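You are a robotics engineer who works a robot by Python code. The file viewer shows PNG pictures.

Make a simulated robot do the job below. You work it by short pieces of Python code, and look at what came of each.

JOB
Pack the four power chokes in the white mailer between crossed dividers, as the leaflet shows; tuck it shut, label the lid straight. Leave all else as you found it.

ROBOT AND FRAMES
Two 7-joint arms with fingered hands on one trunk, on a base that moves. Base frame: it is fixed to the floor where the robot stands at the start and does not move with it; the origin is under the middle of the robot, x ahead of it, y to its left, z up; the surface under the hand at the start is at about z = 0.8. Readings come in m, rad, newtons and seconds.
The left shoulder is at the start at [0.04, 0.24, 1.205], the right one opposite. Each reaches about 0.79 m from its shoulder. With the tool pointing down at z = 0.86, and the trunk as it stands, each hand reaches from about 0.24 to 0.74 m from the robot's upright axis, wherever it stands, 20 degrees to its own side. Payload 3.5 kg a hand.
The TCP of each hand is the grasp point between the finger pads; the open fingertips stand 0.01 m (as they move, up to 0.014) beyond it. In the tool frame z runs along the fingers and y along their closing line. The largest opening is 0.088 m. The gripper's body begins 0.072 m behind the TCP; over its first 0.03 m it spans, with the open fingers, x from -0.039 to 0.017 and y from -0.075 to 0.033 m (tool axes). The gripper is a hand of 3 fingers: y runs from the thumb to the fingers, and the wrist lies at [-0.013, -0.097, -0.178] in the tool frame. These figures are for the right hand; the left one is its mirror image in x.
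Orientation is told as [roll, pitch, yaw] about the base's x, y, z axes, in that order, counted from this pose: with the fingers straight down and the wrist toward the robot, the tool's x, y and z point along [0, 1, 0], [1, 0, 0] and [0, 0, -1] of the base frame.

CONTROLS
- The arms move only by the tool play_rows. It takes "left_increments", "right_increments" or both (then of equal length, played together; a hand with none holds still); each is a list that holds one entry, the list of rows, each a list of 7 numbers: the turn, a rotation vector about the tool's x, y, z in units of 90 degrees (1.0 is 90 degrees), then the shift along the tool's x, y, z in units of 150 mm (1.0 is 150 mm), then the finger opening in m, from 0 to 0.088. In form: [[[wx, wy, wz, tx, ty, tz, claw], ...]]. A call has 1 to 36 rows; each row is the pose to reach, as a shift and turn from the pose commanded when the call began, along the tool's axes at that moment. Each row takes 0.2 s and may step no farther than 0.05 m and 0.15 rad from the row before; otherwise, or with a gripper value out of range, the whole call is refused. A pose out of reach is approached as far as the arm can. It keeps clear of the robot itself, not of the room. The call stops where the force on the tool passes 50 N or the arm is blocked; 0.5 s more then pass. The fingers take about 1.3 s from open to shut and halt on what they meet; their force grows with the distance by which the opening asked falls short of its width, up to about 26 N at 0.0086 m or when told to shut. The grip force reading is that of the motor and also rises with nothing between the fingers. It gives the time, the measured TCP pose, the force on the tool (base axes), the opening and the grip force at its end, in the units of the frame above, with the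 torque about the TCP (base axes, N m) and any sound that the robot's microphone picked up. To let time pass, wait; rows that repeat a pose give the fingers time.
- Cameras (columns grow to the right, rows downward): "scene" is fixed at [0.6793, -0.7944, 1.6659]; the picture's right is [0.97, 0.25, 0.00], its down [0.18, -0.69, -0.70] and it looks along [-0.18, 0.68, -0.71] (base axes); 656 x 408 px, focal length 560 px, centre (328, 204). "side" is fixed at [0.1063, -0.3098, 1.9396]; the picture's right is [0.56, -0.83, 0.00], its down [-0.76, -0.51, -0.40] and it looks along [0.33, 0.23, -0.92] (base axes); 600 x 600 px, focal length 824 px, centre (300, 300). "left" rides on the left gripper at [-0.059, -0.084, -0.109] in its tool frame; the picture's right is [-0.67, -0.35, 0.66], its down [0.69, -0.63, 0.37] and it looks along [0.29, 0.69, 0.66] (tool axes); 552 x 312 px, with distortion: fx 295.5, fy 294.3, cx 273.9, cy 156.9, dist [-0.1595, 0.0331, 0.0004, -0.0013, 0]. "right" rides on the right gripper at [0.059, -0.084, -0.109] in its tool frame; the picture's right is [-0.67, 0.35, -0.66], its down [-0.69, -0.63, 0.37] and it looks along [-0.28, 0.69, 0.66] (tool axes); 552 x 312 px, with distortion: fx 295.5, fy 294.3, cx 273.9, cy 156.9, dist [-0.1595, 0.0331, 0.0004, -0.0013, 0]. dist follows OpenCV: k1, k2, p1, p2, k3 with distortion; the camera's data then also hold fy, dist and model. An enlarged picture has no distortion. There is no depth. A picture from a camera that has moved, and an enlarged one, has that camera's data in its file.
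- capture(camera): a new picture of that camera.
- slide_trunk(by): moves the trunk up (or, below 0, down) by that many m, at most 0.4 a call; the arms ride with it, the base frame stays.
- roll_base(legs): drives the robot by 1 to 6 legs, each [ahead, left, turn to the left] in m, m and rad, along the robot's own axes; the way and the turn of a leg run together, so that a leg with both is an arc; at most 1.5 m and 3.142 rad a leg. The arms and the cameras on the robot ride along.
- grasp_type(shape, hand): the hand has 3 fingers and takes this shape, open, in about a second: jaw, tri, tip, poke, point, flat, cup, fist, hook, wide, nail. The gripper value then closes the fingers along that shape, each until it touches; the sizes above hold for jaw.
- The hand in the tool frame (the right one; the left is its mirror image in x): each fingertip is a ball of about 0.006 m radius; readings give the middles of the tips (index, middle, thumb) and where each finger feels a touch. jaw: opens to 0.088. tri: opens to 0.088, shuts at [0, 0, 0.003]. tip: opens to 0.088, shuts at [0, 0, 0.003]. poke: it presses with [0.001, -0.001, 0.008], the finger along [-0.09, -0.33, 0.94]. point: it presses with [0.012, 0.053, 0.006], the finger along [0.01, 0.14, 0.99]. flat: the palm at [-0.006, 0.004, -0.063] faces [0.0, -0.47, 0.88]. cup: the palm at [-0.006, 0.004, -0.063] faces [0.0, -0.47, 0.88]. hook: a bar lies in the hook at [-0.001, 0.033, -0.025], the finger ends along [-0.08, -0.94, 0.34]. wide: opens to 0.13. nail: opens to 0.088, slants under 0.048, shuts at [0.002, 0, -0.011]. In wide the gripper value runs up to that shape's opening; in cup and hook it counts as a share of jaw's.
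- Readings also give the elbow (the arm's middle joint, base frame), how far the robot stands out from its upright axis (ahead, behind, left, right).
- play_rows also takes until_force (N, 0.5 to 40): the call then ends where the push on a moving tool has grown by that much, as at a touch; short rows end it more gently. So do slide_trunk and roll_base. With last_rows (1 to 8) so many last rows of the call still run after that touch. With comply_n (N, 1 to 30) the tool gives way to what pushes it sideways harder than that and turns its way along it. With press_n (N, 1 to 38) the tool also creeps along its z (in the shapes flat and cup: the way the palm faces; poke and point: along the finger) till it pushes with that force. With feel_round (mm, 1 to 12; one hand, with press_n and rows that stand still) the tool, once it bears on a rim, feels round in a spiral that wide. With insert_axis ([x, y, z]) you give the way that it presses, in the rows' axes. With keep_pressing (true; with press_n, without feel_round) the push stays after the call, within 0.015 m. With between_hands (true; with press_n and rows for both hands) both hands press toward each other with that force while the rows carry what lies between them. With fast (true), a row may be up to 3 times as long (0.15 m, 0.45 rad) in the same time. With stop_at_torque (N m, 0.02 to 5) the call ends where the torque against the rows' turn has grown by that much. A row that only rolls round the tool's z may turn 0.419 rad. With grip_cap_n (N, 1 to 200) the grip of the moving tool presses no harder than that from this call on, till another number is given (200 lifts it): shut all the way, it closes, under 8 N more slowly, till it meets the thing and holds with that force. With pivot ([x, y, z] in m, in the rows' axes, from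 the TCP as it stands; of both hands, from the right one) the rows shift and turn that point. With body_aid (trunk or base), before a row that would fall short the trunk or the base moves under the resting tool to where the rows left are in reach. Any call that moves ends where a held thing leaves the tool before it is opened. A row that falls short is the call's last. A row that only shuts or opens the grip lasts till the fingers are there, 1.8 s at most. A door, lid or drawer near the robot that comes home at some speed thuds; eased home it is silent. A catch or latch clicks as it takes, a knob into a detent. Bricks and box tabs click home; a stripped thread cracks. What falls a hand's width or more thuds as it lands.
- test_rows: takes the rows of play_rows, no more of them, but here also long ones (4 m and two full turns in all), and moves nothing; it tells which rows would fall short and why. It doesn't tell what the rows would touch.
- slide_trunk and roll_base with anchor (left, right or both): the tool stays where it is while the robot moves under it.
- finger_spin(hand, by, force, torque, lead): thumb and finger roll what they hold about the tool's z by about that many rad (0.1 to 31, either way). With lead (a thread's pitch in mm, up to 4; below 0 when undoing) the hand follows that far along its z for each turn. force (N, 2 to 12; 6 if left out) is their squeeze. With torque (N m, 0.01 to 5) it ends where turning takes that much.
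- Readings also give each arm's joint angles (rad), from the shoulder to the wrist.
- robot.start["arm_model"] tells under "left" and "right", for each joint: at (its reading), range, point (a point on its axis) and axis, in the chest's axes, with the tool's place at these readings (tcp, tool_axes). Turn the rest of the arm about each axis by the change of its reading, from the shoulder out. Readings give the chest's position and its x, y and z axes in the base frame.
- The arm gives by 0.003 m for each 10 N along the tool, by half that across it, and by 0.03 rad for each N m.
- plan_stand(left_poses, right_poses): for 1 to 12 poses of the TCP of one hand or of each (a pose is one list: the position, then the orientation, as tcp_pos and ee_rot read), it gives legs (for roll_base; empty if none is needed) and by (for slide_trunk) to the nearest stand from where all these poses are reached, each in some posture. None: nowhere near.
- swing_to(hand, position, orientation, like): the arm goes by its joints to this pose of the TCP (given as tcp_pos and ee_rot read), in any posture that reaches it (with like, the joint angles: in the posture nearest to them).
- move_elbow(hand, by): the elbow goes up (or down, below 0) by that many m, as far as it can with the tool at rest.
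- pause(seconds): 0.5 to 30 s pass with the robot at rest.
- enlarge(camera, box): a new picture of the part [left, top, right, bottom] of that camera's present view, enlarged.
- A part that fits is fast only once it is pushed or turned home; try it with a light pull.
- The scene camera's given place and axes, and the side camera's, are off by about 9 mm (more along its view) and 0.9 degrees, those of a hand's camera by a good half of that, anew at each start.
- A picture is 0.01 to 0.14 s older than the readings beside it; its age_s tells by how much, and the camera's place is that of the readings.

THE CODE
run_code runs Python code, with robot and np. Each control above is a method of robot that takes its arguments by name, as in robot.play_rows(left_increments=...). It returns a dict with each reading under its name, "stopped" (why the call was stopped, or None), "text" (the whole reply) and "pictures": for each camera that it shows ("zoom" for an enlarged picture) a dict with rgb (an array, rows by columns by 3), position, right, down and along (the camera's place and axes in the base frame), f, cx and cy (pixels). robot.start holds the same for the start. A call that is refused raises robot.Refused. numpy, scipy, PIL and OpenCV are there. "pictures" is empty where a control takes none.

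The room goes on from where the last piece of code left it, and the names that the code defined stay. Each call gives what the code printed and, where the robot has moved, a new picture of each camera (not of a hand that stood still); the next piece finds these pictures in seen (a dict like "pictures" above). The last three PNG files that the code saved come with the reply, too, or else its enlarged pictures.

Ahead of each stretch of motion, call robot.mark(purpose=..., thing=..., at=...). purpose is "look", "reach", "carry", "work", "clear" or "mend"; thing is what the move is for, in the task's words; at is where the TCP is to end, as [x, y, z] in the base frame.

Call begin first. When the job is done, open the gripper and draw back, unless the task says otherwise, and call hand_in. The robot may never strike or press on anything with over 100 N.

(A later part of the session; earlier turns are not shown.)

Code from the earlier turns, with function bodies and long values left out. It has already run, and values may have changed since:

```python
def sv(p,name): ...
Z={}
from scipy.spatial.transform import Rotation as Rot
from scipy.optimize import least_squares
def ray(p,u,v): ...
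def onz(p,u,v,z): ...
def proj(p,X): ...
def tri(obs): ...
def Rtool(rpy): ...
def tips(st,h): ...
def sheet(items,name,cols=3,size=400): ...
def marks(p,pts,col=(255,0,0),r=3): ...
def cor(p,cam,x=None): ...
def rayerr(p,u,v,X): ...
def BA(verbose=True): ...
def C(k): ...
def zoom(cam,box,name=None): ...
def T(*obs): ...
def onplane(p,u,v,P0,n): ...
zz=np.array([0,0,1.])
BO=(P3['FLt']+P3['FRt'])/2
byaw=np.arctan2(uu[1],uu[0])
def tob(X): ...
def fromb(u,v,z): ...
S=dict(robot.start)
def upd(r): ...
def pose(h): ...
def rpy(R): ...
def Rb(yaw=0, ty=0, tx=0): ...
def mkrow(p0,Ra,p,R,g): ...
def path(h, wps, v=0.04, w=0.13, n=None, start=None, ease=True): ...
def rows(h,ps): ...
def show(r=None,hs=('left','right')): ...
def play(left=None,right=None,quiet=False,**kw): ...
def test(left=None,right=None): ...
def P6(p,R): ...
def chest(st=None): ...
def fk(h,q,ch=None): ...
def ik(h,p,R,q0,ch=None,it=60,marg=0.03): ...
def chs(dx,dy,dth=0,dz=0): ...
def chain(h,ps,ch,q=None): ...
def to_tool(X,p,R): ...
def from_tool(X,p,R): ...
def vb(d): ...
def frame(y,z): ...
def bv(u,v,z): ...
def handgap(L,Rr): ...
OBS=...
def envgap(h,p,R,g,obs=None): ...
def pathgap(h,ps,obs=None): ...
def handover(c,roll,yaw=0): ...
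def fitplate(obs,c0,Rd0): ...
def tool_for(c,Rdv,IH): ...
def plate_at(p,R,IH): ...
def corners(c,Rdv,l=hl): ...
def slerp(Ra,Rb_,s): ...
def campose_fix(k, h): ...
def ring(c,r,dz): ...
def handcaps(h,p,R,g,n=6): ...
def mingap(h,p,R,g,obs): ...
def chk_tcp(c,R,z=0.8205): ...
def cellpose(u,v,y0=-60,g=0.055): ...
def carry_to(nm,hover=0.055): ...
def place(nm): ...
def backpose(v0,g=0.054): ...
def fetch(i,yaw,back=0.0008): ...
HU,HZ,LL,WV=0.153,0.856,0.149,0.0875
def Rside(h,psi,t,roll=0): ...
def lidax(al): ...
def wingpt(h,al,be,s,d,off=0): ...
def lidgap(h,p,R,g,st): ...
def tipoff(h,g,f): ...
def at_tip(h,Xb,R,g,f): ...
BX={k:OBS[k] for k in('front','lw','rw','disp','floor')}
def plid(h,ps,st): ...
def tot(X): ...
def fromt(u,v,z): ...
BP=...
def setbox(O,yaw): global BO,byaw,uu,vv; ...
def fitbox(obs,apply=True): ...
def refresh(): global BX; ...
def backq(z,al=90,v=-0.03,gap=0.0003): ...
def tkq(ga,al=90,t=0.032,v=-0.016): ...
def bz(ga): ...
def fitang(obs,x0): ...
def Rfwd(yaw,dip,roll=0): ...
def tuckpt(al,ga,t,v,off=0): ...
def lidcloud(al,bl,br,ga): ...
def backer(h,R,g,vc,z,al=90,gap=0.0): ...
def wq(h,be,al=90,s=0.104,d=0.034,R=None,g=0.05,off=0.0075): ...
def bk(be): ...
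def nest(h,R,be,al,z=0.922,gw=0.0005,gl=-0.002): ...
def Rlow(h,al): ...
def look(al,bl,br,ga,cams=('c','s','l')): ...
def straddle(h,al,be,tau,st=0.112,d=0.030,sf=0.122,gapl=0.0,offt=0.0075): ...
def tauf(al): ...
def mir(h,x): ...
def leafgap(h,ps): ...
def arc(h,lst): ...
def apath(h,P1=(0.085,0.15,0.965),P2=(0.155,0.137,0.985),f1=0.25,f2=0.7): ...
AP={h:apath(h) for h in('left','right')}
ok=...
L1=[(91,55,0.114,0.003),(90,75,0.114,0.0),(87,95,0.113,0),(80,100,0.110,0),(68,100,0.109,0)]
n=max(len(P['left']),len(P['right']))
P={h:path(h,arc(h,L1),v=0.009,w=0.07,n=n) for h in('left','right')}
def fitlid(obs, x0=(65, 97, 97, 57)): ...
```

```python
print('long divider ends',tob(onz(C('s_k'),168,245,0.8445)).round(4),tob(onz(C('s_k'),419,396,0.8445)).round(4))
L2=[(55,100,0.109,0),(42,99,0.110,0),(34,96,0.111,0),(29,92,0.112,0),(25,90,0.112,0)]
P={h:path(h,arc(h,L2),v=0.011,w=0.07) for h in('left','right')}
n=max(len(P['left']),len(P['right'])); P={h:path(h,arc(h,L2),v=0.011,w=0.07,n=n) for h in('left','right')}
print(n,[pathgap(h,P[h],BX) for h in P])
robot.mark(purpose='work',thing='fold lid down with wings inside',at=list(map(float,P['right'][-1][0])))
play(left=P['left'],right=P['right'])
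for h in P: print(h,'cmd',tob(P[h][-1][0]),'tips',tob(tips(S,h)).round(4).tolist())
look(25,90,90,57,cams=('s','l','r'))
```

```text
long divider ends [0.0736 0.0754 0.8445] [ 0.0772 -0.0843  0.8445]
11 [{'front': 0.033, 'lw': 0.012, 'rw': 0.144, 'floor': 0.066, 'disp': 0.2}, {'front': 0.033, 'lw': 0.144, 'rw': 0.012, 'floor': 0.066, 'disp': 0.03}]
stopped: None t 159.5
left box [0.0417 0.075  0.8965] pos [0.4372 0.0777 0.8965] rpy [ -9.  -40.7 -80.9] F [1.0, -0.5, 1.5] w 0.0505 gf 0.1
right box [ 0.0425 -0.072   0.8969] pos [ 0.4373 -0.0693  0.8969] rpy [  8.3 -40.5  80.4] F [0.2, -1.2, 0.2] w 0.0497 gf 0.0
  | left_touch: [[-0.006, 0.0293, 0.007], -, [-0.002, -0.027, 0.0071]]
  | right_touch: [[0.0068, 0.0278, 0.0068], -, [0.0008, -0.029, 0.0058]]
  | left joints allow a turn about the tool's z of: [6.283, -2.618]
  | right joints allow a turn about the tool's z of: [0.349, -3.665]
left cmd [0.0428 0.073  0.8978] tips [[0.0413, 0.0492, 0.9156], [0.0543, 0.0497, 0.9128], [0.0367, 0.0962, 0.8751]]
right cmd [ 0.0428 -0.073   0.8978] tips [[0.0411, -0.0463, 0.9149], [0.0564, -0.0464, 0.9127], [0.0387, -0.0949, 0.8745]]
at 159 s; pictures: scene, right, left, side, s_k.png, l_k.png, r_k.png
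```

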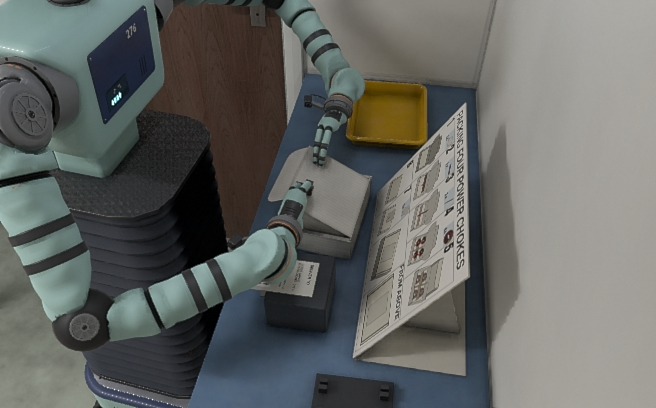

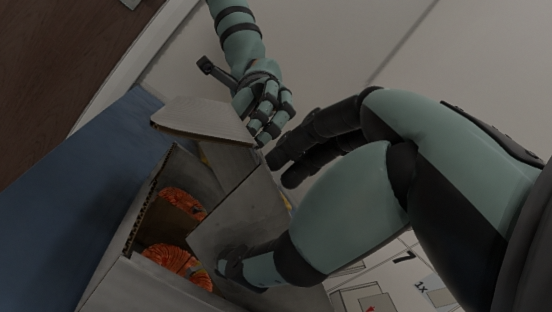

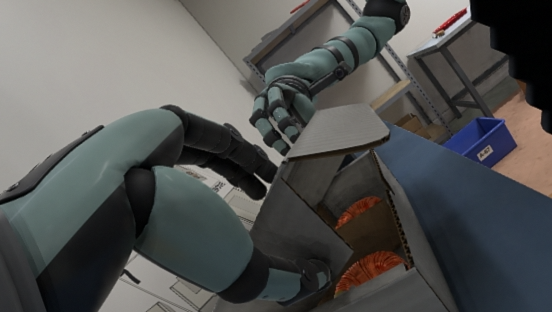

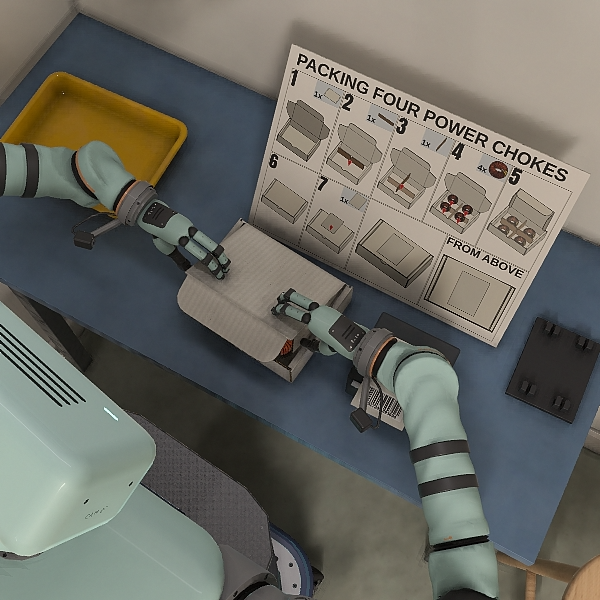

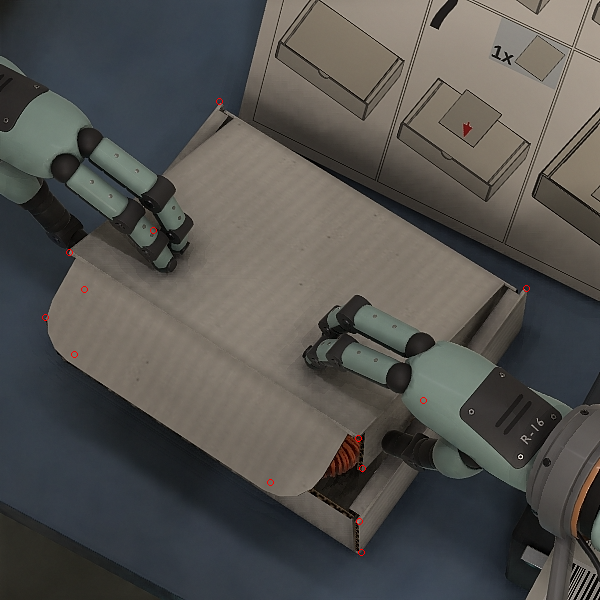

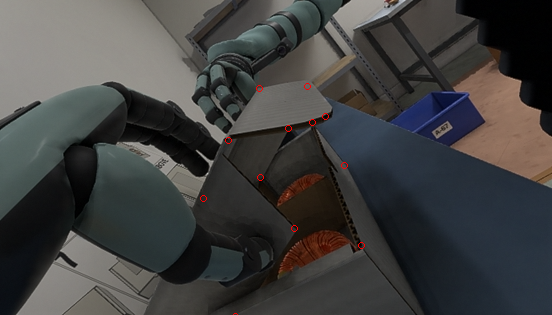

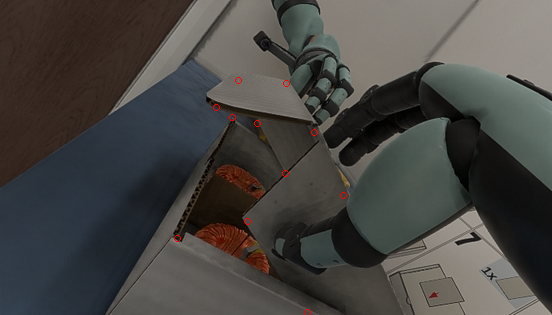

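```python
zoom('scene',[250,135,390,265],'c_t0'); zoom('right',[110,70,290,270],'r_t0'); zoom('left',[260,80,440,290],'l_t0')
for k in('c_t0','r_t0','l_t0'):
    pts=[fromb(*tuckpt(25,g,t,v)) for g in(50,) for t,v in[(0,0.082),(0,-0.082),(0.028,0.082),(0.028,-0.082),(0.044,0.06),(0.044,-0.06),(0.044,0)]]+[fromb(*BP[n]) for n in('FLt','FRt','BRt','FRb')]
    marks(C(k),pts).save(k+'.png')
```

```text
at 159 s; pictures: c_t0.png, r_t0.png, l_t0.png
```

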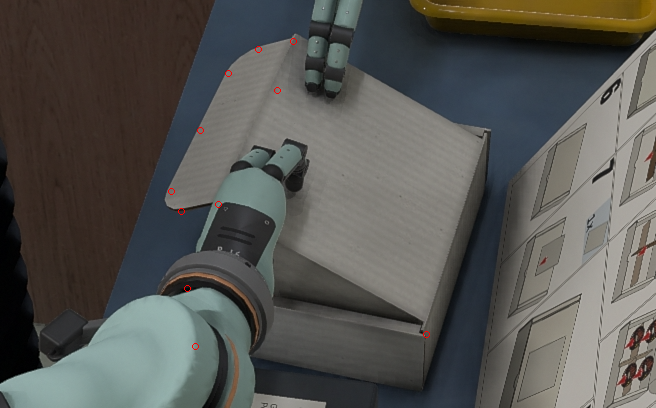

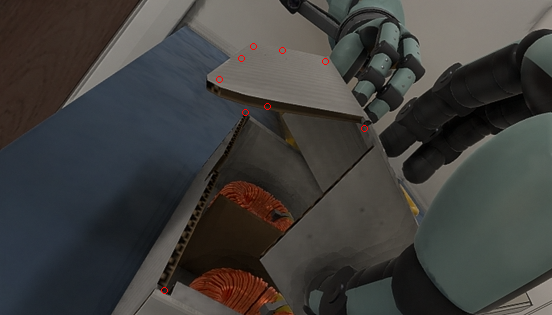

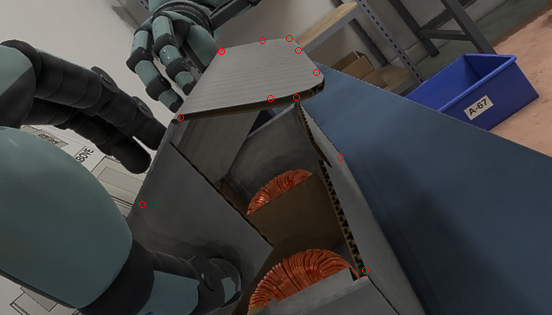

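```python
OBS['back']=([0.151,-0.0995,0.8],[0.155,0.0995,0.857]); refresh(); BX['back']=OBS['back']
def lidtop(al,s,v,off): dl,n=lidax(al); return np.array([HU,v,HZ])+s*dl-off*n
def steady(al=24,s=0.066,vt=0.045,vf=0.012,zf=0.845,tau=55,gb=0.0005,offt=0.008,up=0):
    Tt=lidtop(al,s,vt,offt); uf=0.162
    for _ in range(5):
        F=np.array([uf,vf,zf]); D=np.linalg.norm(F-Tt); y=(F-Tt)/D; g=D-0.012
        a=np.array([0,-1.,0]); a-=y*(a@y); a/=np.linalg.norm(a); b=np.cross(y,a); b*=-np.sign(b[2])
        z=np.cos(np.radians(tau))*a+np.sin(np.radians(tau))*b
        R=frame(bv(*y),bv(*z)); p=at_tip('left',Tt,R,g,'t')
        c,ra=handcaps('left',p,R,g,n=8); c=tob(c)[:48]; ra=ra[:48]
        d=(np.hypot(np.maximum(0,c[:,0]-0.155),np.maximum(0,c[:,2]-0.857))-ra).min(); uf+=gb-d
    return p+up*zz,R,g
for tau in(40,55,70):
    q=steady(tau=tau); p,R,g=q
    print(tau,tob(p).round(4),'g',round(g,4),'turn',np.degrees(Rot.from_matrix(pose('left')[1].T@R).magnitude()).round(0),'wrist',tob(p+R@np.array([0.013,-0.097,-0.178])).round(3),lidgap('left',*q,(24,89,89,50))['lid'],envgap('left',*q,obs=BX),leafgap('left',[q]))
    print('   tips',[tob(p+R@tipoff('left',g,f)).round(4).tolist() for f in'imt'])
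    print('   ',[(np.round(a,2).tolist(),round(e,4)) for a,e,_ in chain('left',[(p,R)],chest())])
```

```text
40 [0.1315 0.0299 0.8683] g 0.0766 turn 98.0 wrist [0.159 0.2   0.975] (-0.1, 8) {'front': 0.091, 'lw': 0.028, 'rw': 0.093, 'floor': 0.026, 'disp': 0.158, 'back': 0.0} (np.float64(0.0), 3)
   tips [[0.1652, 0.0083, 0.8485], [0.1621, 0.0167, 0.8377], [0.096, 0.045, 0.8902]]
    [([1.35, 0.8, -1.93, 1.2, -0.23, 0.85, 2.7], np.float64(0.0001))]
55 [0.1309 0.0296 0.8687] g 0.0756 turn 93.0 wrist [0.169 0.171 1.01 ] (-0.1, 8) {'front': 0.091, 'lw': 0.045, 'rw': 0.092, 'floor': 0.029, 'disp': 0.157, 'back': 0.0} (np.float64(0.003), 3)
   tips [[0.163, 0.0077, 0.8477], [0.1621, 0.0183, 0.8386], [0.096, 0.045, 0.8902]]
    [([1.52, 0.75, -2.1, 1.25, -0.32, 0.78, 2.77], np.float64(0.0001))]
70 [0.1306 0.0291 0.869 ] g 0.075 turn 89.0 wrist [0.17  0.134 1.039] (-0.1, 8) {'front': 0.091, 'lw': 0.05, 'rw': 0.092, 'floor': 0.03, 'disp': 0.157, 'back': 0.0} (np.float64(0.007), 3)
   tips [[0.1615, 0.0073, 0.8467], [0.1629, 0.0195, 0.8399], [0.096, 0.045, 0.8902]]
    [([1.7, 0.65, -2.28, 1.3, -0.36, 0.69, 2.83], np.float64(0.0002))]
at 159 s; pictures: none, as the robot has not moved
```

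```python
RL=straddle('left',25,90,tauf(25),st=0.112,sf=0.122)[1]
def pin(al,s=0.056,v=0.052,off=0.0078,g=0.07,R=None):
    R=RL if R is None else R
    return at_tip('left',lidtop(al,s,v,off),R,g,'i'),R,g
print('index now: s,off',[(round(float((x-[HU,0,HZ])@lidax(25)[0]),4),round(float(-(x-[HU,0,HZ])@lidax(25)[1]),4)) for h in('left','right') for x in tob(tips(S,h))[:2]])
w=[pin(25,0.118,0.052,0.016,0.062),pin(25,0.066,0.052,0.015,0.07),pin(25,0.056,0.052,0.0045,0.07)]
PL=path('left',w,v=0.018)
for q in PL: print(tob(q[0]).round(4),round(q[2],3),{k:v[0] for k,v in lidgap('left',*q,(25,88,88,50)).items() if k in('lid','wl')},envgap('left',*q,obs=BX)['lw'],tob(q[0]+q[1]@tipoff('left',q[2],'t')).round(3))
print(leafgap('left',PL))
def fl(al,ga,t=0.031,v=0.03,off=0.008,yaw=30,dip=48,g=0.04,du=0,dz=0):
    R=Rfwd(yaw,dip); return at_tip('right',tuckpt(al,ga,t,v,off)+[du,0,dz],R,g,'t'),R,g
for al,ga in[(25,50),(24,70),(23,90),(22,104),(16,100)]:
    q=fl(al,ga); print(al,ga,tob(q[0]).round(4),{k:v for k,v in lidgap('right',*q,(al,88,88,ga)).items() if k in('lid','tuck')},envgap('right',*q,obs=BX)['front'],round(handgap(pin(al),q),3),'wrist',(q[0]+q[1]@np.array([-0.013,-0.097,-0.178])).round(3))
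print([(np.round(a,2).tolist(),round(e,4)) for a,e,_ in chain('right',[fl(25,50)[:2],fl(16,100)[:2]],chest())])
```

```text
index now: s,off [(0.1264, 0.0068), (0.1135, 0.0097), (0.1263, 0.0061), (0.1115, 0.0106)]
[0.0503 0.0811 0.898 ] 0.06 {'lid': 6.7, 'wl': 10.2} 0.011 [0.046 0.107 0.873]
[0.0633 0.0832 0.8965] 0.065 {'lid': 12.4, 'wl': 14.2} 0.01 [0.058 0.111 0.87 ]
[0.0796 0.0844 0.8896] 0.068 {'lid': 14.0, 'wl': 16.5} 0.007 [0.075 0.113 0.862]
[0.0938 0.085  0.8793] 0.07 {'lid': 11.2, 'wl': 17.6} 0.008 [0.089 0.114 0.851]
[0.1012 0.0851 0.8691] 0.07 {'lid': 5.1, 'wl': 17.8} 0.008 [0.096 0.115 0.841]
[0.1041 0.0851 0.8588] 0.07 {'lid': -2.9, 'wl': 19.5} 0.008 [0.099 0.115 0.831]
(np.float64(0.07), 8)
25 50 [0.0021 0.039  0.932 ] {'lid': (20.8, 2), 'tuck': (-0.1, 8)} 0.051 0.074 wrist [ 0.238 -0.064  0.999]
24 70 [0.0052 0.039  0.9187] {'lid': (10.4, 2), 'tuck': (-0.1, 8)} 0.037 0.067 wrist [ 0.241 -0.064  0.986]
23 90 [0.0119 0.039  0.9077] {'lid': (5.2, 2), 'tuck': (-0.1, 8)} 0.025 0.058 wrist [ 0.248 -0.064  0.975]
22 104 [0.0182 0.039  0.9011] {'lid': (3.9, 2), 'tuck': (-0.0, 8)} 0.019 0.051 wrist [ 0.254 -0.064  0.968]
16 100 [0.0141 0.039  0.886 ] {'lid': (2.1, 2), 'tuck': (-0.0, 8)} 0.004 0.05 wrist [ 0.25  -0.064  0.953]
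[([-0.36, -0.33, -0.8, 2.01, -0.18, -0.57, -0.05], np.float64(0.0001)), ([-0.31, -0.3, -0.72, 1.87, -0.19, -0.41, -0.05], np.float64(0.0))]
at 159 s; pictures: none, as the robot has not moved
```

```python
w=[pin(25,0.115,0.052,0.013,0.062),pin(25,0.068,0.052,0.0125,0.07),pin(25,0.056,0.052,0.0045,0.07)]
PL=path('left',w,v=0.016)
print(len(PL),pathgap('left',PL,BX)['lw'])
r=robot.test_rows(left_increments=[rows('left',PL)]); print(r['text'][:60])
if r['text'].startswith('every row'):
    robot.mark(purpose='reach',thing='lid near its hinge, to hold lid and mailer',at=list(map(float,PL[-1][0])))
    play(left=PL)
    print('index s,off',[(round(float((x-[HU,0,HZ])@lidax(25)[0]),4),round(float(-(x-[HU,0,HZ])@lidax(25)[1]),4)) for h in('left','right') for x in tob(tips(S,h))[:2]])
    show(None,['right']); print(S.get('right_touch'))
    look(25,88,88,50,cams=('c','s','r'))
```

```text
7 0.006
every row is in reach
left fingertips at the last pose, as n
stopped: None t 162.1
left box [0.1046 0.0838 0.8603] pos [0.5001 0.0862 0.8603] rpy [ -8.6 -40.6 -80.8] F [0.5, -0.5, 0.9] w 0.0711 gf 0.1
  | left_touch: [[-0.0062, 0.039, 0.007], -, -]
  | right_touch: [[0.0067, 0.0278, 0.0055], -, [-0.0002, -0.0263, 0.0049]]
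  | left joints allow a turn about the tool's z of: [6.283, -3.84]
index s,off [(0.0565, 0.0066), (0.0433, 0.01), (0.1261, 0.0058), (0.1125, 0.0096)]
right box [ 0.0423 -0.0717  0.8967] pos [ 0.4371 -0.069   0.8967] rpy [  8.5 -40.7  80.4] F [0.9, -3.6, 0.1] w 0.0459 gf 3.8
[[0.0067, 0.0278, 0.0055], None, [-0.0002, -0.0263, 0.0049]]
at 162 s; pictures: scene, right, left, side, c_k.png, s_k.png, r_k.png
```

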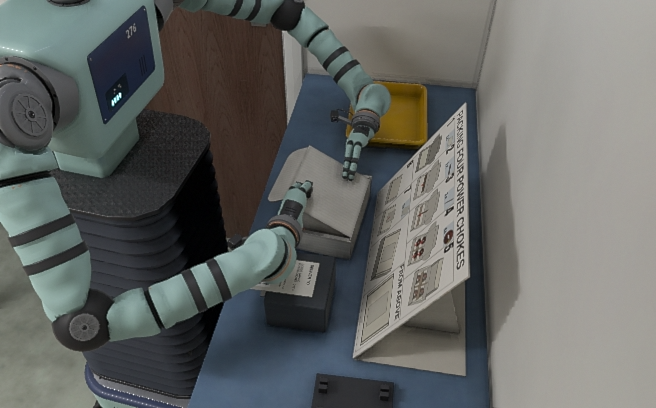

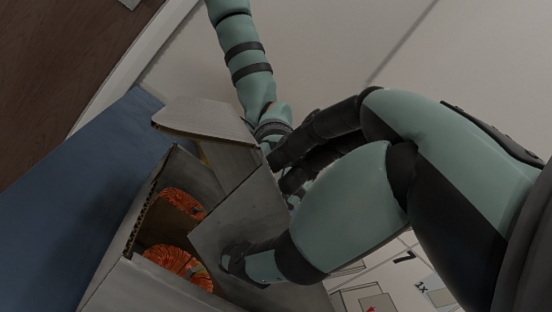

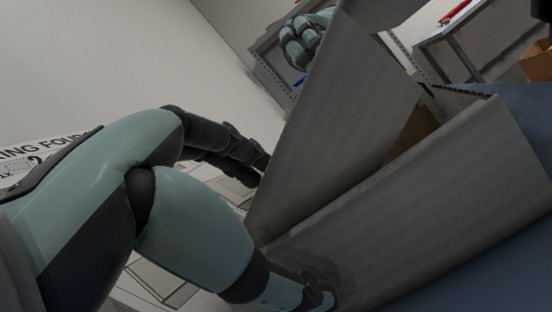

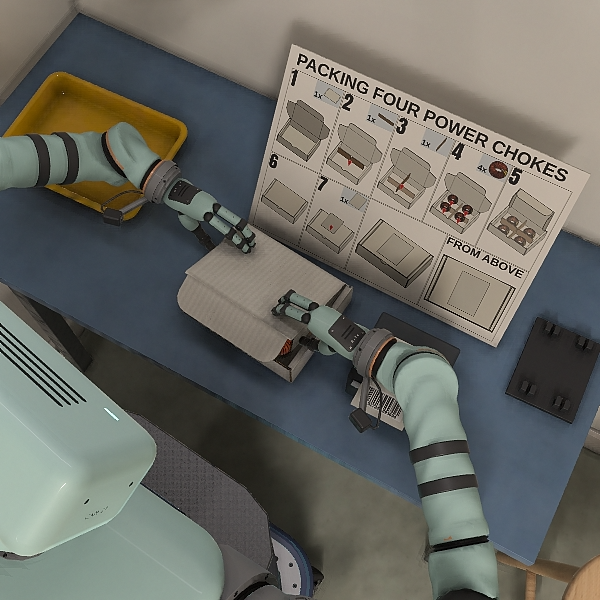

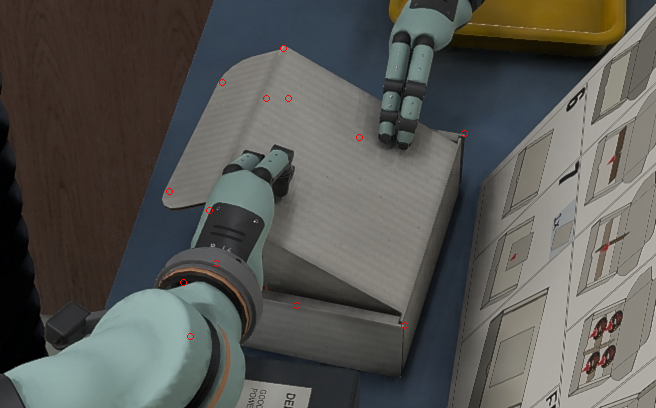

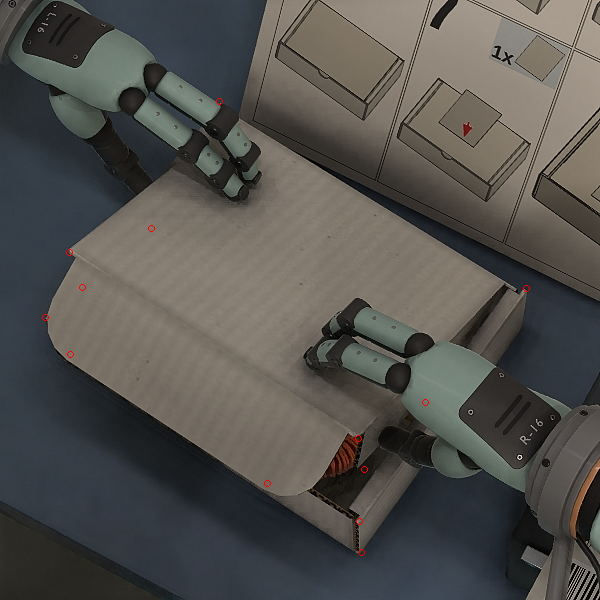

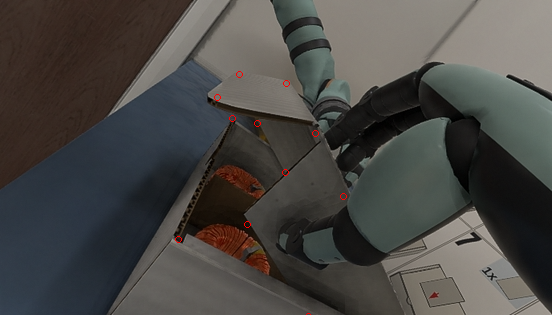

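```python
def fl(al,ga,t=0.031,v=0.028,off=0.008,yaw=45,dip=50,g=0.056,du=0,dz=0):
    R=Rfwd(yaw,dip); return at_tip('right',tuckpt(al,ga,t,v,off)+[du,0,dz],R,g,'t'),R,g
p0,Rr0=pose('right'); q3=fl(27,50,off=0.014)
R1=slerp(Rr0,q3[1],0.1); R2=slerp(Rr0,q3[1],0.5)
w=[(at_tip('right',(0.030,-0.107,0.884),R1,0.062,'t'),R1,0.062),(at_tip('right',(-0.008,-0.095,0.928),R2,0.06,'t'),R2,0.06),(at_tip('right',(-0.017,-0.02,0.937),slerp(Rr0,q3[1],0.87),0.056,'t'),slerp(Rr0,q3[1],0.87),0.056),q3]
PR=path('right',w,v=0.025,w=0.1)
Lnow=(*pose('left'),0.07)
for q in PR: print(tob(q[0]).round(3),{k:v for k,v in lidgap('right',*q,(28,88,88,49)).items() if k!='wl'},envgap('right',*q,obs=BX)['disp'],round(handgap(Lnow,q),3))
FOLD=[fl(25,70),fl(23.5,90),fl(22,104),fl(16,100)]
for (al,ga),q in zip([(25,70),(23.5,90),(22,104),(16,100)],FOLD): print(al,ga,{k:v for k,v in lidgap('right',*q,(al,88,88,ga)).items() if k in('lid','tuck')},envgap('right',*q,obs=BX)['front'],round(handgap(pin(al),q),3),tob(q[0]+q[1]@tipoff('right',q[2],'i')).round(3),tob(q[0]+q[1]@tipoff('right',q[2],'m')).round(3))
r=robot.test_rows(right_increments=[rows('right',PR+FOLD)]); print(r['text'][:300])
print([(np.round(a,2).tolist(),round(e,4)) for a,e,_ in chain('right',[q3[:2],FOLD[-1][:2]],chest())])
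```

```text
[ 0.038 -0.08   0.906] {'lid': (2.3, 2), 'wr': (8.4, 8), 'tuck': (9.7, 2)} 0.031 0.109
[ 0.031 -0.081  0.917] {'lid': (10.4, 2), 'wr': (9.9, 8), 'tuck': (10.9, 2)} 0.036 0.117
[ 0.021 -0.079  0.931] {'lid': (19.6, 8), 'wr': (12.8, 8), 'tuck': (18.9, 8)} 0.05 0.125
[ 0.01  -0.076  0.945] {'lid': (18.1, 8), 'wr': (22.3, 8), 'tuck': (10.2, 8)} 0.067 0.135
[ 0.004 -0.071  0.953] {'lid': (22.7, 8), 'wr': (29.6, 8), 'tuck': (9.7, 8)} 0.079 0.138
[ 0.001 -0.054  0.957] {'lid': (26.6, 8), 'wr': (36.1, 8), 'tuck': (10.4, 8)} 0.097 0.131
[-0.    -0.026  0.959] {'lid': (30.1, 8), 'wr': (54.0, 8), 'tuck': (14.4, 8)} 0.123 0.116
[-0.001 -0.001  0.96 ] {'lid': (31.9, 8), 'wr': (74.8, 8), 'tuck': (15.9, 8)} 0.142 0.102
[-0.     0.017  0.958] {'lid': (31.1, 8), 'wr': (90.9, 8), 'tuck': (13.6, 8)} 0.148 0.092
[0.002 0.033 0.953] {'lid': (29.0, 8), 'wr': (102.8, 7), 'tuck': (8.3, 8)} 0.152 0.082
[0.004 0.046 0.948] {'lid': (27.2, 8), 'wr': (108.3, 10), 'tuck': (3.1, 8)} 0.154 0.074
25 70 {'lid': (19.9, 2), 'tuck': (-0.1, 8)} 0.04 0.06 [0.024 0.069 0.946] [0.034 0.059 0.946]
23.5 90 {'lid': (14.4, 2), 'tuck': (-0.1, 8)} 0.027 0.05 [0.03  0.069 0.933] [0.04  0.059 0.933]
22 104 {'lid': (13.0, 2), 'tuck': (-0.0, 8)} 0.019 0.042 [0.036 0.069 0.925] [0.046 0.059 0.925]
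16 100 {'lid': (11.2, 2), 'tuck': (-0.0, 8)} 0.004 0.041 [0.032 0.069 0.91 ] [0.042 0.059 0.91 ]
every row is in reach
right fingertips at the last pose, as now bent (base frame): [[0.426, 0.071, 0.909], [0.434, 0.058, 0.906], [0.397, 0.035, 0.871]]
[([-0.01, -0.09, -0.76, 2.08, 0.22, -0.86, 0.1], np.float64(0.0001)), ([0.01, -0.03, -0.75, 1.91, 0.19, -0.62, 0.06], np.float64(0.0001))]
at 162 s; pictures: scene, side
```

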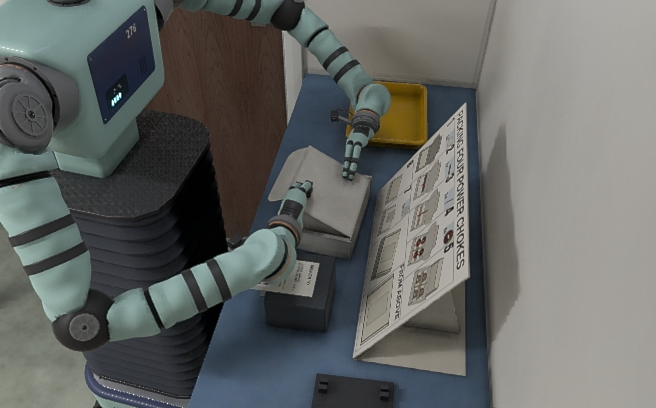

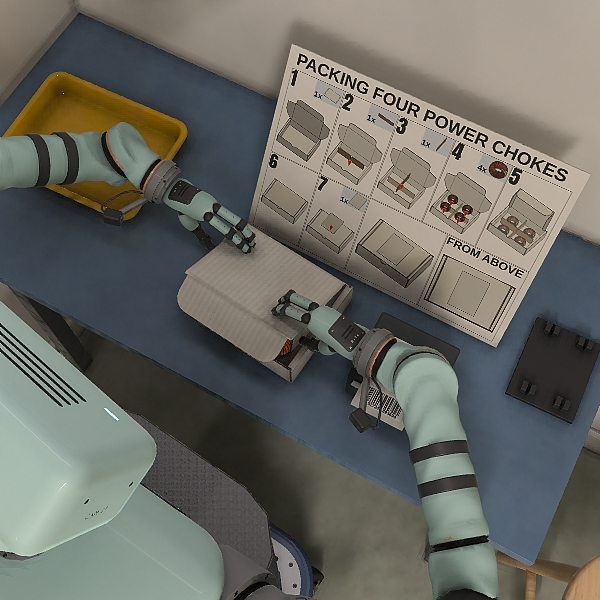

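```python
def fl(al,ga,t=0.031,v=0.023,off=0.008,yaw=45,dip=50,g=0.056,du=0,dz=0):
    R=Rfwd(yaw,dip); return at_tip('right',tuckpt(al,ga,t,v,off)+[du,0,dz],R,g,'t'),R,g
q3=fl(27,50,off=0.015); w[-1]=q3
PR=path('right',w,v=0.025,w=0.1)
robot.mark(purpose='reach',thing='tuck flap',at=list(map(float,PR[-1][0])))
play(right=PR); show(None,['left'])
print('left index s,off',[(round(float((x-[HU,0,HZ])@lidax(25)[0]),4),round(float(-(x-[HU,0,HZ])@lidax(25)[1]),4)) for x in tob(tips(S,'left'))[:2]], 'right thumb',tob(tips(S,'right'))[2].round(4))
look(26,88,88,50,cams=('c','s','r'))
```

```text
stopped: None t 165.1
right box [0.0031 0.0422 0.9503] pos [0.3984 0.0451 0.9503] rpy [  0.3 -40.1  44.6] F [0.0, -0.4, 0.3] w 0.0573 gf 0.2
  | left_touch: [[-0.0069, 0.0384, 0.006], -, -]
  | right joints allow a turn about the tool's z of: [0.175, -3.84]
left box [0.1054 0.0861 0.8596] pos [0.5009 0.0885 0.8596] rpy [ -8.5 -40.7 -80.6] F [0.5, -0.5, 1.9] w 0.0712 gf 0.0
left index s,off [(0.0555, 0.0057), (0.0422, 0.0098)] right thumb [-0.0144  0.0249  0.9257]
at 165 s; pictures: scene, right, side, c_k.png, s_k.png, r_k.png
```

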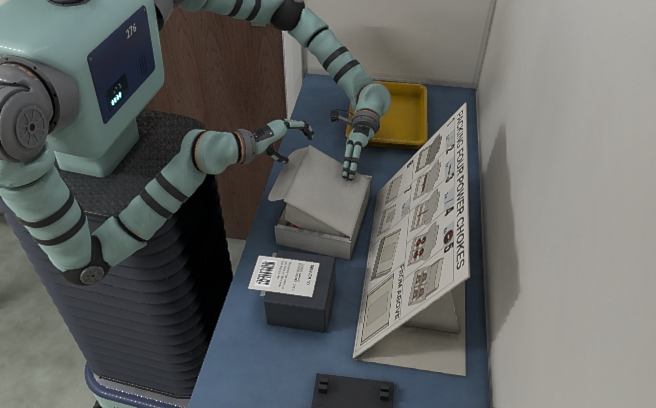

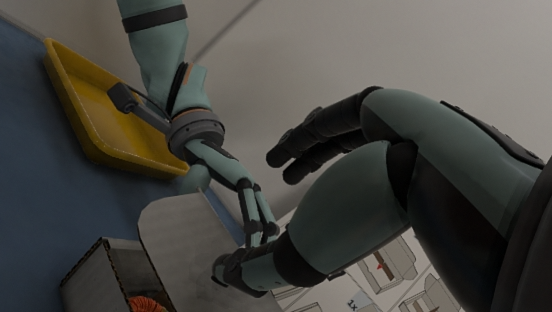

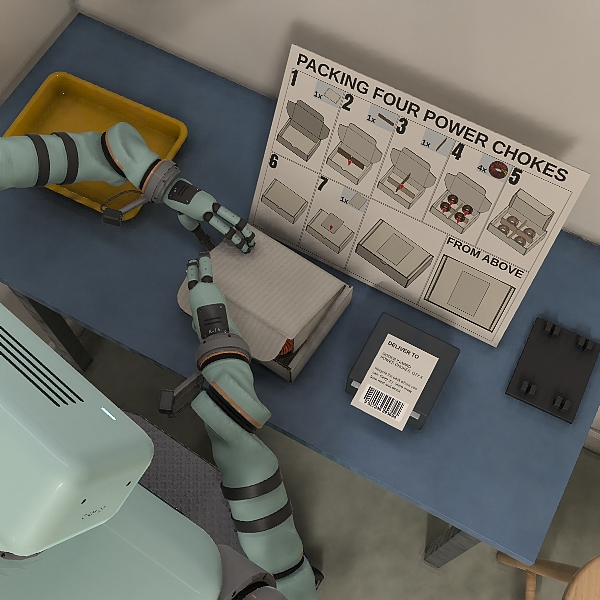

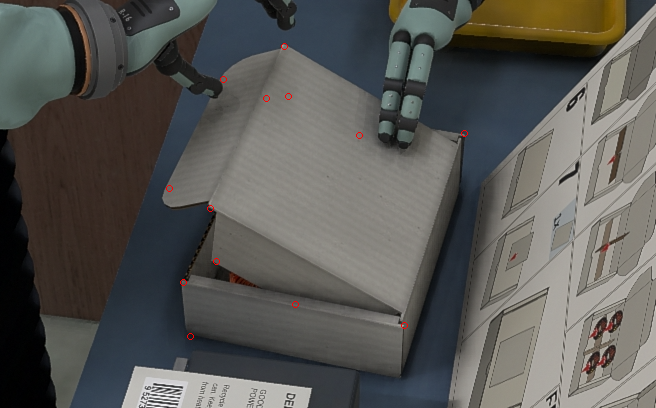

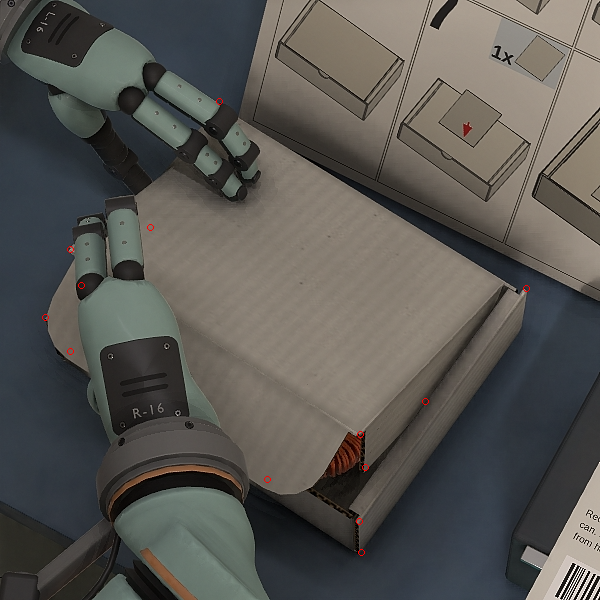

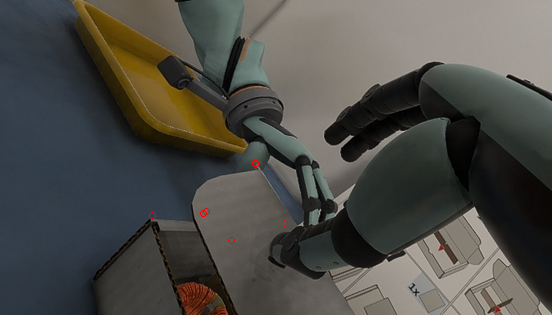

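```python
PR=path('right',[fl(26,55),fl(25,72),fl(23.5,90),fl(22.5,105)],v=0.0075)
PL=path('left',[pin(21.5,0.056,0.052,0.0045)],n=len(PR),start=pin(25,0.056,0.052,0.0045))
print(len(PR))
robot.mark(purpose='work',thing='fold the tuck flap in',at=list(map(float,PR[-1][0])))
play(left=PL,right=PR)
print('left index s,off',[(round(float((x-[HU,0,HZ])@lidax(22.5)[0]),4),round(float(-(x-[HU,0,HZ])@lidax(22.5)[1]),4)) for x in tob(tips(S,'left'))[:2]], 'right thumb',tob(tips(S,'right'))[2].round(4),'cmd',tuckpt(22.5,105,0.031,0.023,0.008).round(4))
def look2(al,ga,cams=('c','r','l')):
    lc=[fromb(*x) for x in(tuckpt(al,0,0,-0.0875),tuckpt(al,0,0,0.0875),tuckpt(al,ga,0.047,0.06),tuckpt(al,ga,0.047,-0.06),tuckpt(al,ga,0.028,-0.082),tuckpt(al,ga,0.028,0.082),BP['FLt'],BP['FRt'],BP['BRt'],BP['FRb'],BP['BLt'])]
    for c in cams:
        cam,box={'c':('scene',[260,150,390,262]),'s':('side',[160,190,370,400]),'l':('left',[280,0,552,220]),'r':('right',[60,130,330,312])}[c]
        zoom(cam,box,c+'_k'); marks(C(c+'_k'),lc).save(c+'_k.png')
look2(22.5,104)
```

```text
9
stopped: None t 168.1
left box [0.102  0.0841 0.8542] pos [0.4975 0.0865 0.8542] rpy [ -8.3 -40.5 -81.1] F [0.2, 2.0, 1.6] w 0.0716 gf 0.0
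right box [0.0186 0.04   0.9076] pos [0.4139 0.0428 0.9076] rpy [ -0.1 -39.6  44.8] F [-4.5, 0.6, 1.9] w 0.059 gf 0.1
  | left_touch: [[-0.0056, 0.0383, 0.007], -, -]
  | right_touch: [-, -, [-0.0047, -0.0371, 0.0086]]
  | left joints allow a turn about the tool's z of: [6.283, -3.84]
  | right joints allow a turn about the tool's z of: [0.175, -2.094]
left index s,off [(0.055, 0.0014), (0.0431, 0.0052)] right thumb [0.0011 0.0224 0.8831] cmd [0.0034 0.023  0.8833]
at 168 s; pictures: scene, right, left, side, c_k.png, r_k.png, l_k.png
```

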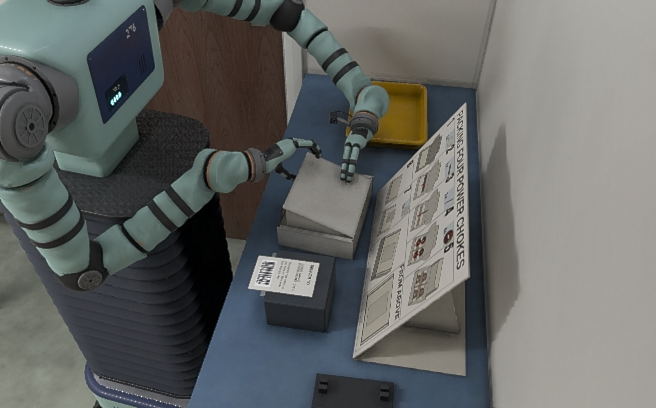

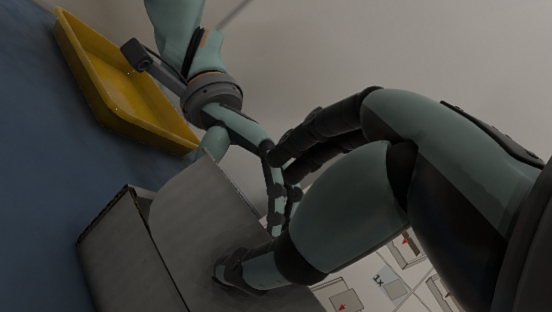

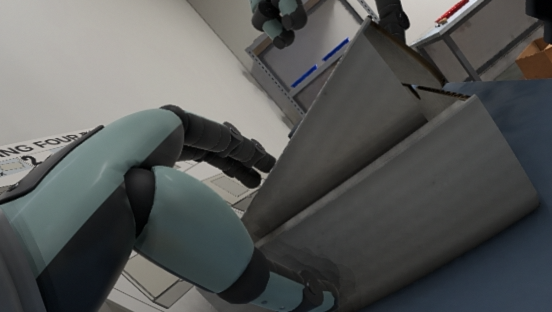

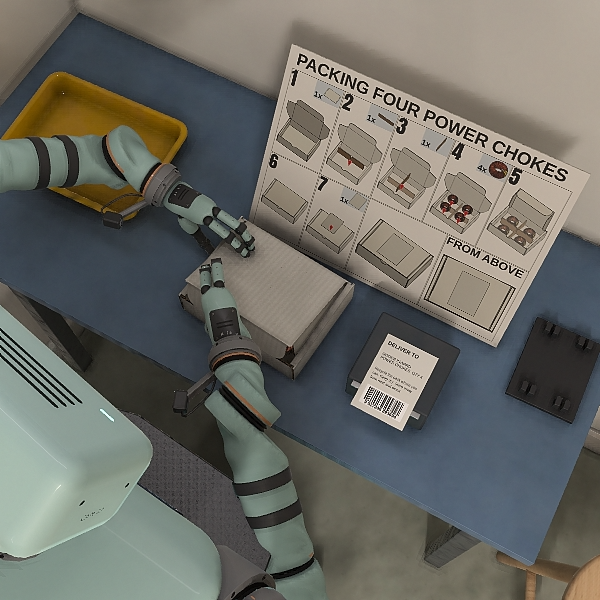

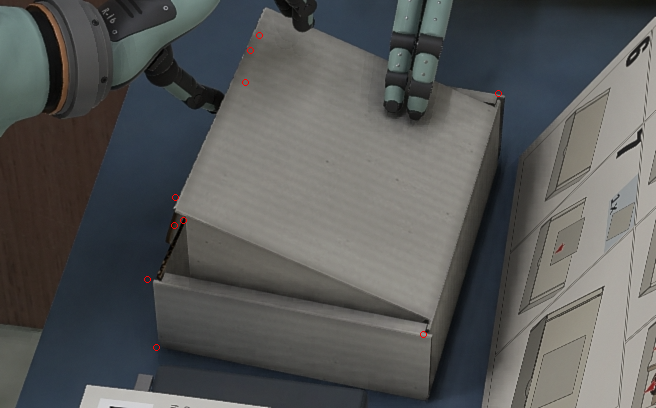

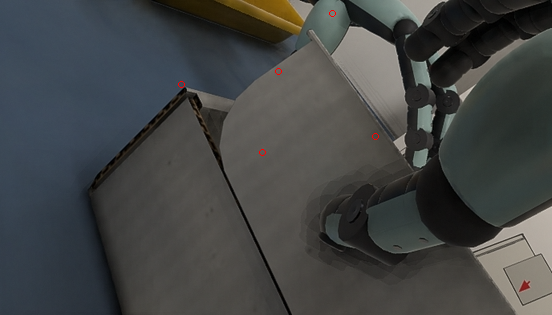

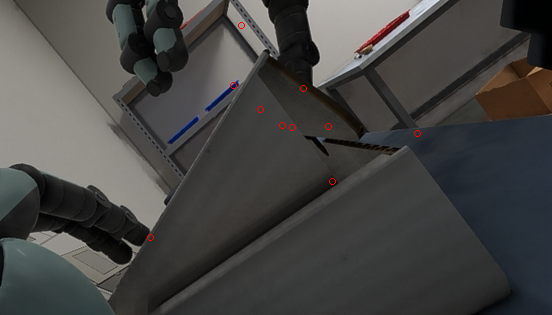

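```python
zoom('left',[360,0,500,140],'l_u0'); zoom('scene',[265,185,325,250],'c_u0'); zoom('side',[250,300,330,390],'s_u0')
print(Z['l_u0']['rgb'].shape,Z['c_u0']['rgb'].shape)
```

```text
(315, 552, 3) (408, 656, 3)
at 168 s; pictures: l_u0.png, c_u0.png, s_u0.png
```

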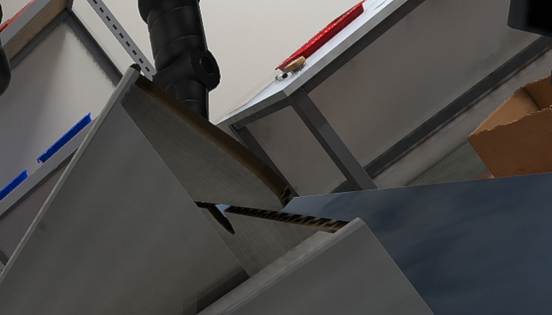

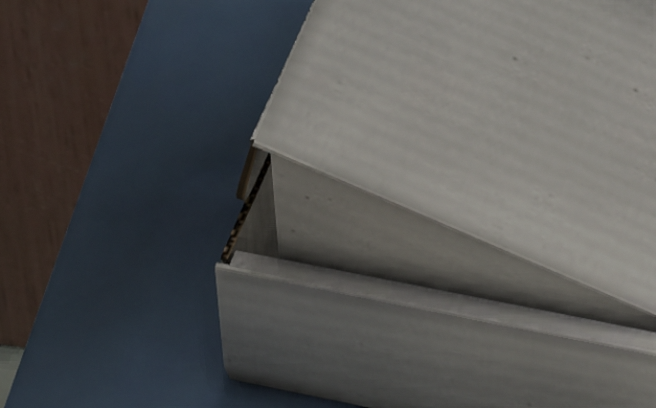

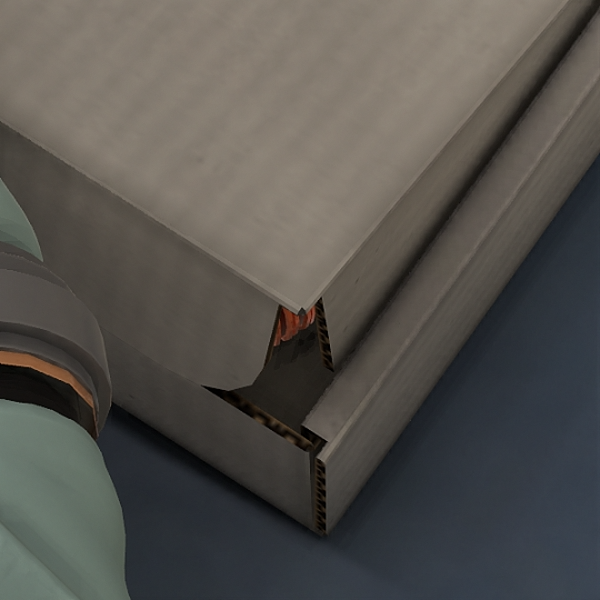

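```python
print(BO,np.degrees(byaw),BP)
fitbox([('FRt','c_u0',217,264),('FRb','c_u0',229,376),('FRt','s_u0',324,462),('FRb','s_u0',326,537),('BRt','c_k',431,334),('BLt','c_k',504,97),('FLt','r_k',184,88),('FLt','l_k',407,147)]); refresh(); BX['back']=OBS['back']
x=fitlid([('TR','c_u0',254,141),('TR','s_u0',304,313),('TL','c_k',266,9),('TL','r_k',311,32),('TL','l_k',264,55),('WR','s_u0',328,368)],x0=(19,88,88,95))
print('thumb',tob(tips(S,'right'))[2].round(4),'left idx',tob(tips(S,'left'))[0].round(4))
for ga in(90,95,100): print(ga,tuckpt(x[0],ga,0.047,0).round(4),tuckpt(x[0],ga,0.028,0,0.008).round(4))
for k in('l_u0','r_k'):
    pts=[fromb(*tuckpt(x[0],94,t,v)) for t,v in[(0,0.082),(0.014,0.082),(0.028,0.082),(0.04,0.075),(0.047,0.06),(0.047,0.03),(0.047,0.0)]]+[fromb(u,v,0.857) for u in(0,0.003) for v in(0.09,0.06,0.03)]
    marks(C(k),pts,r=2).resize((1104,630)).save(k+'_m.png')
```

```text
[0.3951 0.0029 0.    ] -0.2672868799961688 {'FLt': (-0.0004, 0.0993, 0.8567), 'FRt': (-0.0004, -0.0997, 0.857), 'FLb': (0.001, 0.099, 0.801), 'FRb': (0.001, -0.0995, 0.801), 'BRt': (0.155, -0.0997, 0.8573), 'BRb': (0.155, -0.0997, 0.801), 'BLt': (0.155, 0.0993, 0.857)}
box [0.3986 0.003 ] yaw -0.25 res [-0.5  0.1  0.5  1.5 -0.7 -0.1 -0.2  0.  -0.4  0.6  0.4 -1.7  1.5 -0.6 -0.4 -1.3]
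centre moved by [0.0163 0.0109 0.    ]
al,bl,br,ga [18.  88.  88.4 95. ] res [ 0.2  1.1 -0.4 -0.2  0.9  0.  -0.3  0.2  0.  -0.7  0.8 -1.2]
thumb [-0.0024  0.0223  0.8831] left idx [0.0993 0.0508 0.8784]
90 [-0.0032  0.      0.8574] [-0.005  0.     0.878]
95 [0.0007 0.     0.8563] [-0.0028  0.      0.8767]
100 [0.0048 0.     0.8556] [-0.0005  0.      0.8755]
at 168 s; pictures: l_u0_m.png, r_k_m.png
```

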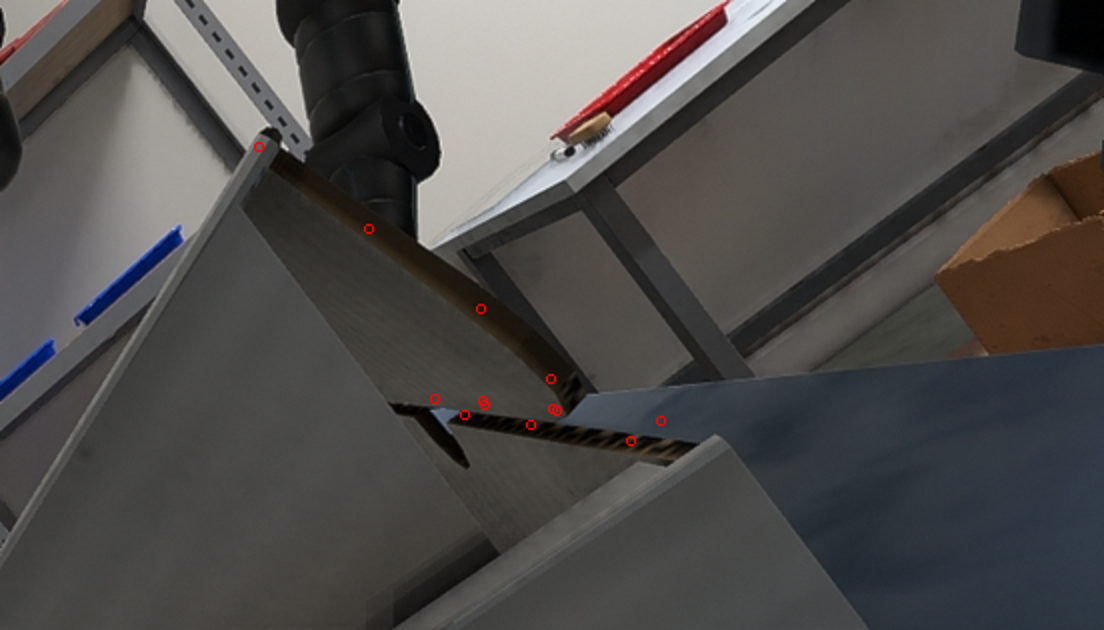

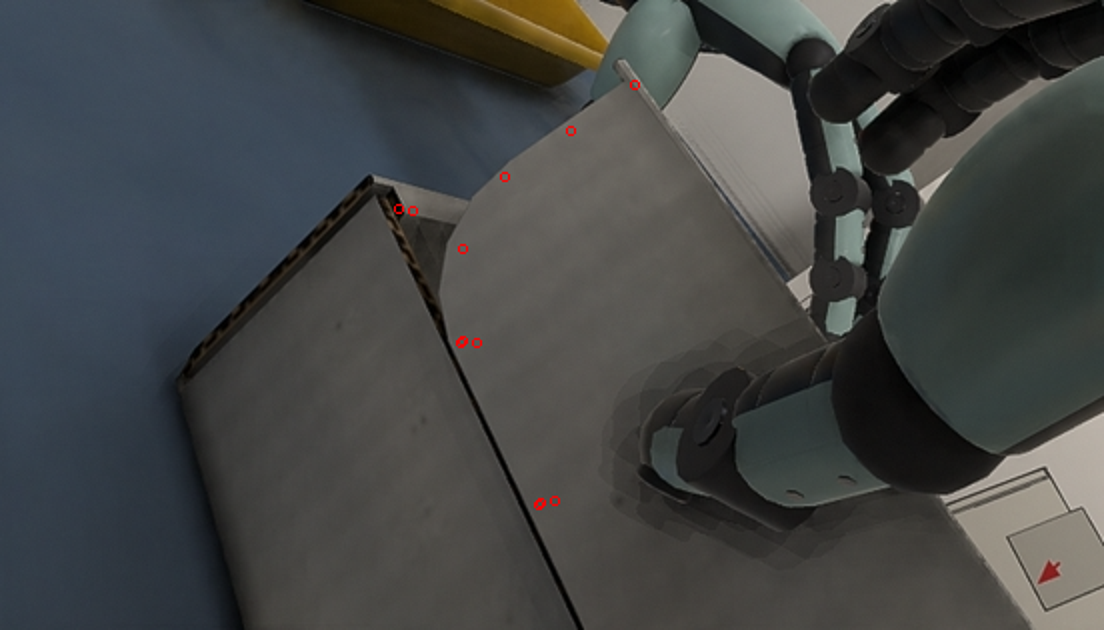

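```python
r=upd(robot.pause(seconds=0.5)); print(r['text'])
for h in('left','right'): print(h,tob(pose(h)[0]).round(4),tob(tips(S,h)).round(4).tolist())
print('cmd right',tob(PR[-1][0]).round(4),'cmd left',tob(PL[-1][0]).round(4))
```

```text
time_s: 168.6
left_tcp_pos: [0.4977, 0.0861, 0.8539]
left_ee_rot: [-0.143, -0.707, -1.418]
left_ft_force: [-0.4, 0.4, 0.5]
left_mean force: [0.64, 0.59, 0.58]
left_wrist_torque: [-0.01, 0.02, 0.0]
left_grip_width: 0.0696
left_finger_force: 0.0
left_shape: jaw
left_fingertips: [[-0.005, 0.0407, 0.0025], [0.0085, 0.0409, 0.0034], [-0.0001, -0.0415, 0.0033]]
left_touch: [[-0.0049, 0.0379, 0.0068], -, -]
left_joint angles: [0.813, 0.932, -1.216, 1.239, -0.536, 1.182, 0.864]
left_elbow: [0.2793, 0.3677, 1.0794]
right_tcp_pos: [0.4143, 0.0427, 0.9071]
right_ee_rot: [-0.002, -0.692, 0.782]
right_ft_force: [-3.8, -0.6, 0.9]
right_mean force: [-3.99, 0.14, 1.46]
right_wrist_torque: [0.02, 0.1, -0.07]
right_grip_width: 0.055
right_finger_force: 0.1
right_shape: jaw
right_fingertips: [[0.0046, 0.0342, 0.0031], [-0.0107, 0.0335, 0.0043], [0.0, -0.0353, 0.0018]]
right_touch: [-, -, [-0.0052, -0.0363, 0.0084]]
right_joint angles: [0.126, 0.079, -0.822, 1.983, 0.086, -0.723, 0.365]
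right_elbow: [0.1128, -0.3123, 0.9033]
trunk travel left (down, up): [-0.283, 0.172]
robot x, y, heading: [0.0456, -0.0748, -0.001]
stands out: [0.519, 0.261, 0.501, 0.313]
chest position: [0.0398, -0.0697, 1.2076]
chest axes: [[0.9967, 0.0, -0.0806], [0.0, 1.0, -0.0011], [0.0806, 0.0011, 0.9967]]
left [0.0987 0.0835 0.8539] [[0.0985, 0.051, 0.879], [0.1119, 0.0511, 0.877], [0.0936, 0.1125, 0.8245]]
right [0.0155 0.0398 0.9071] [[0.0323, 0.0631, 0.9265], [0.0432, 0.0524, 0.9252], [-0.0029, 0.0214, 0.8832]]
cmd right [0.0174 0.0404 0.9067] cmd left [0.0991 0.0849 0.8558]
at 169 s; pictures: scene, right, side
```

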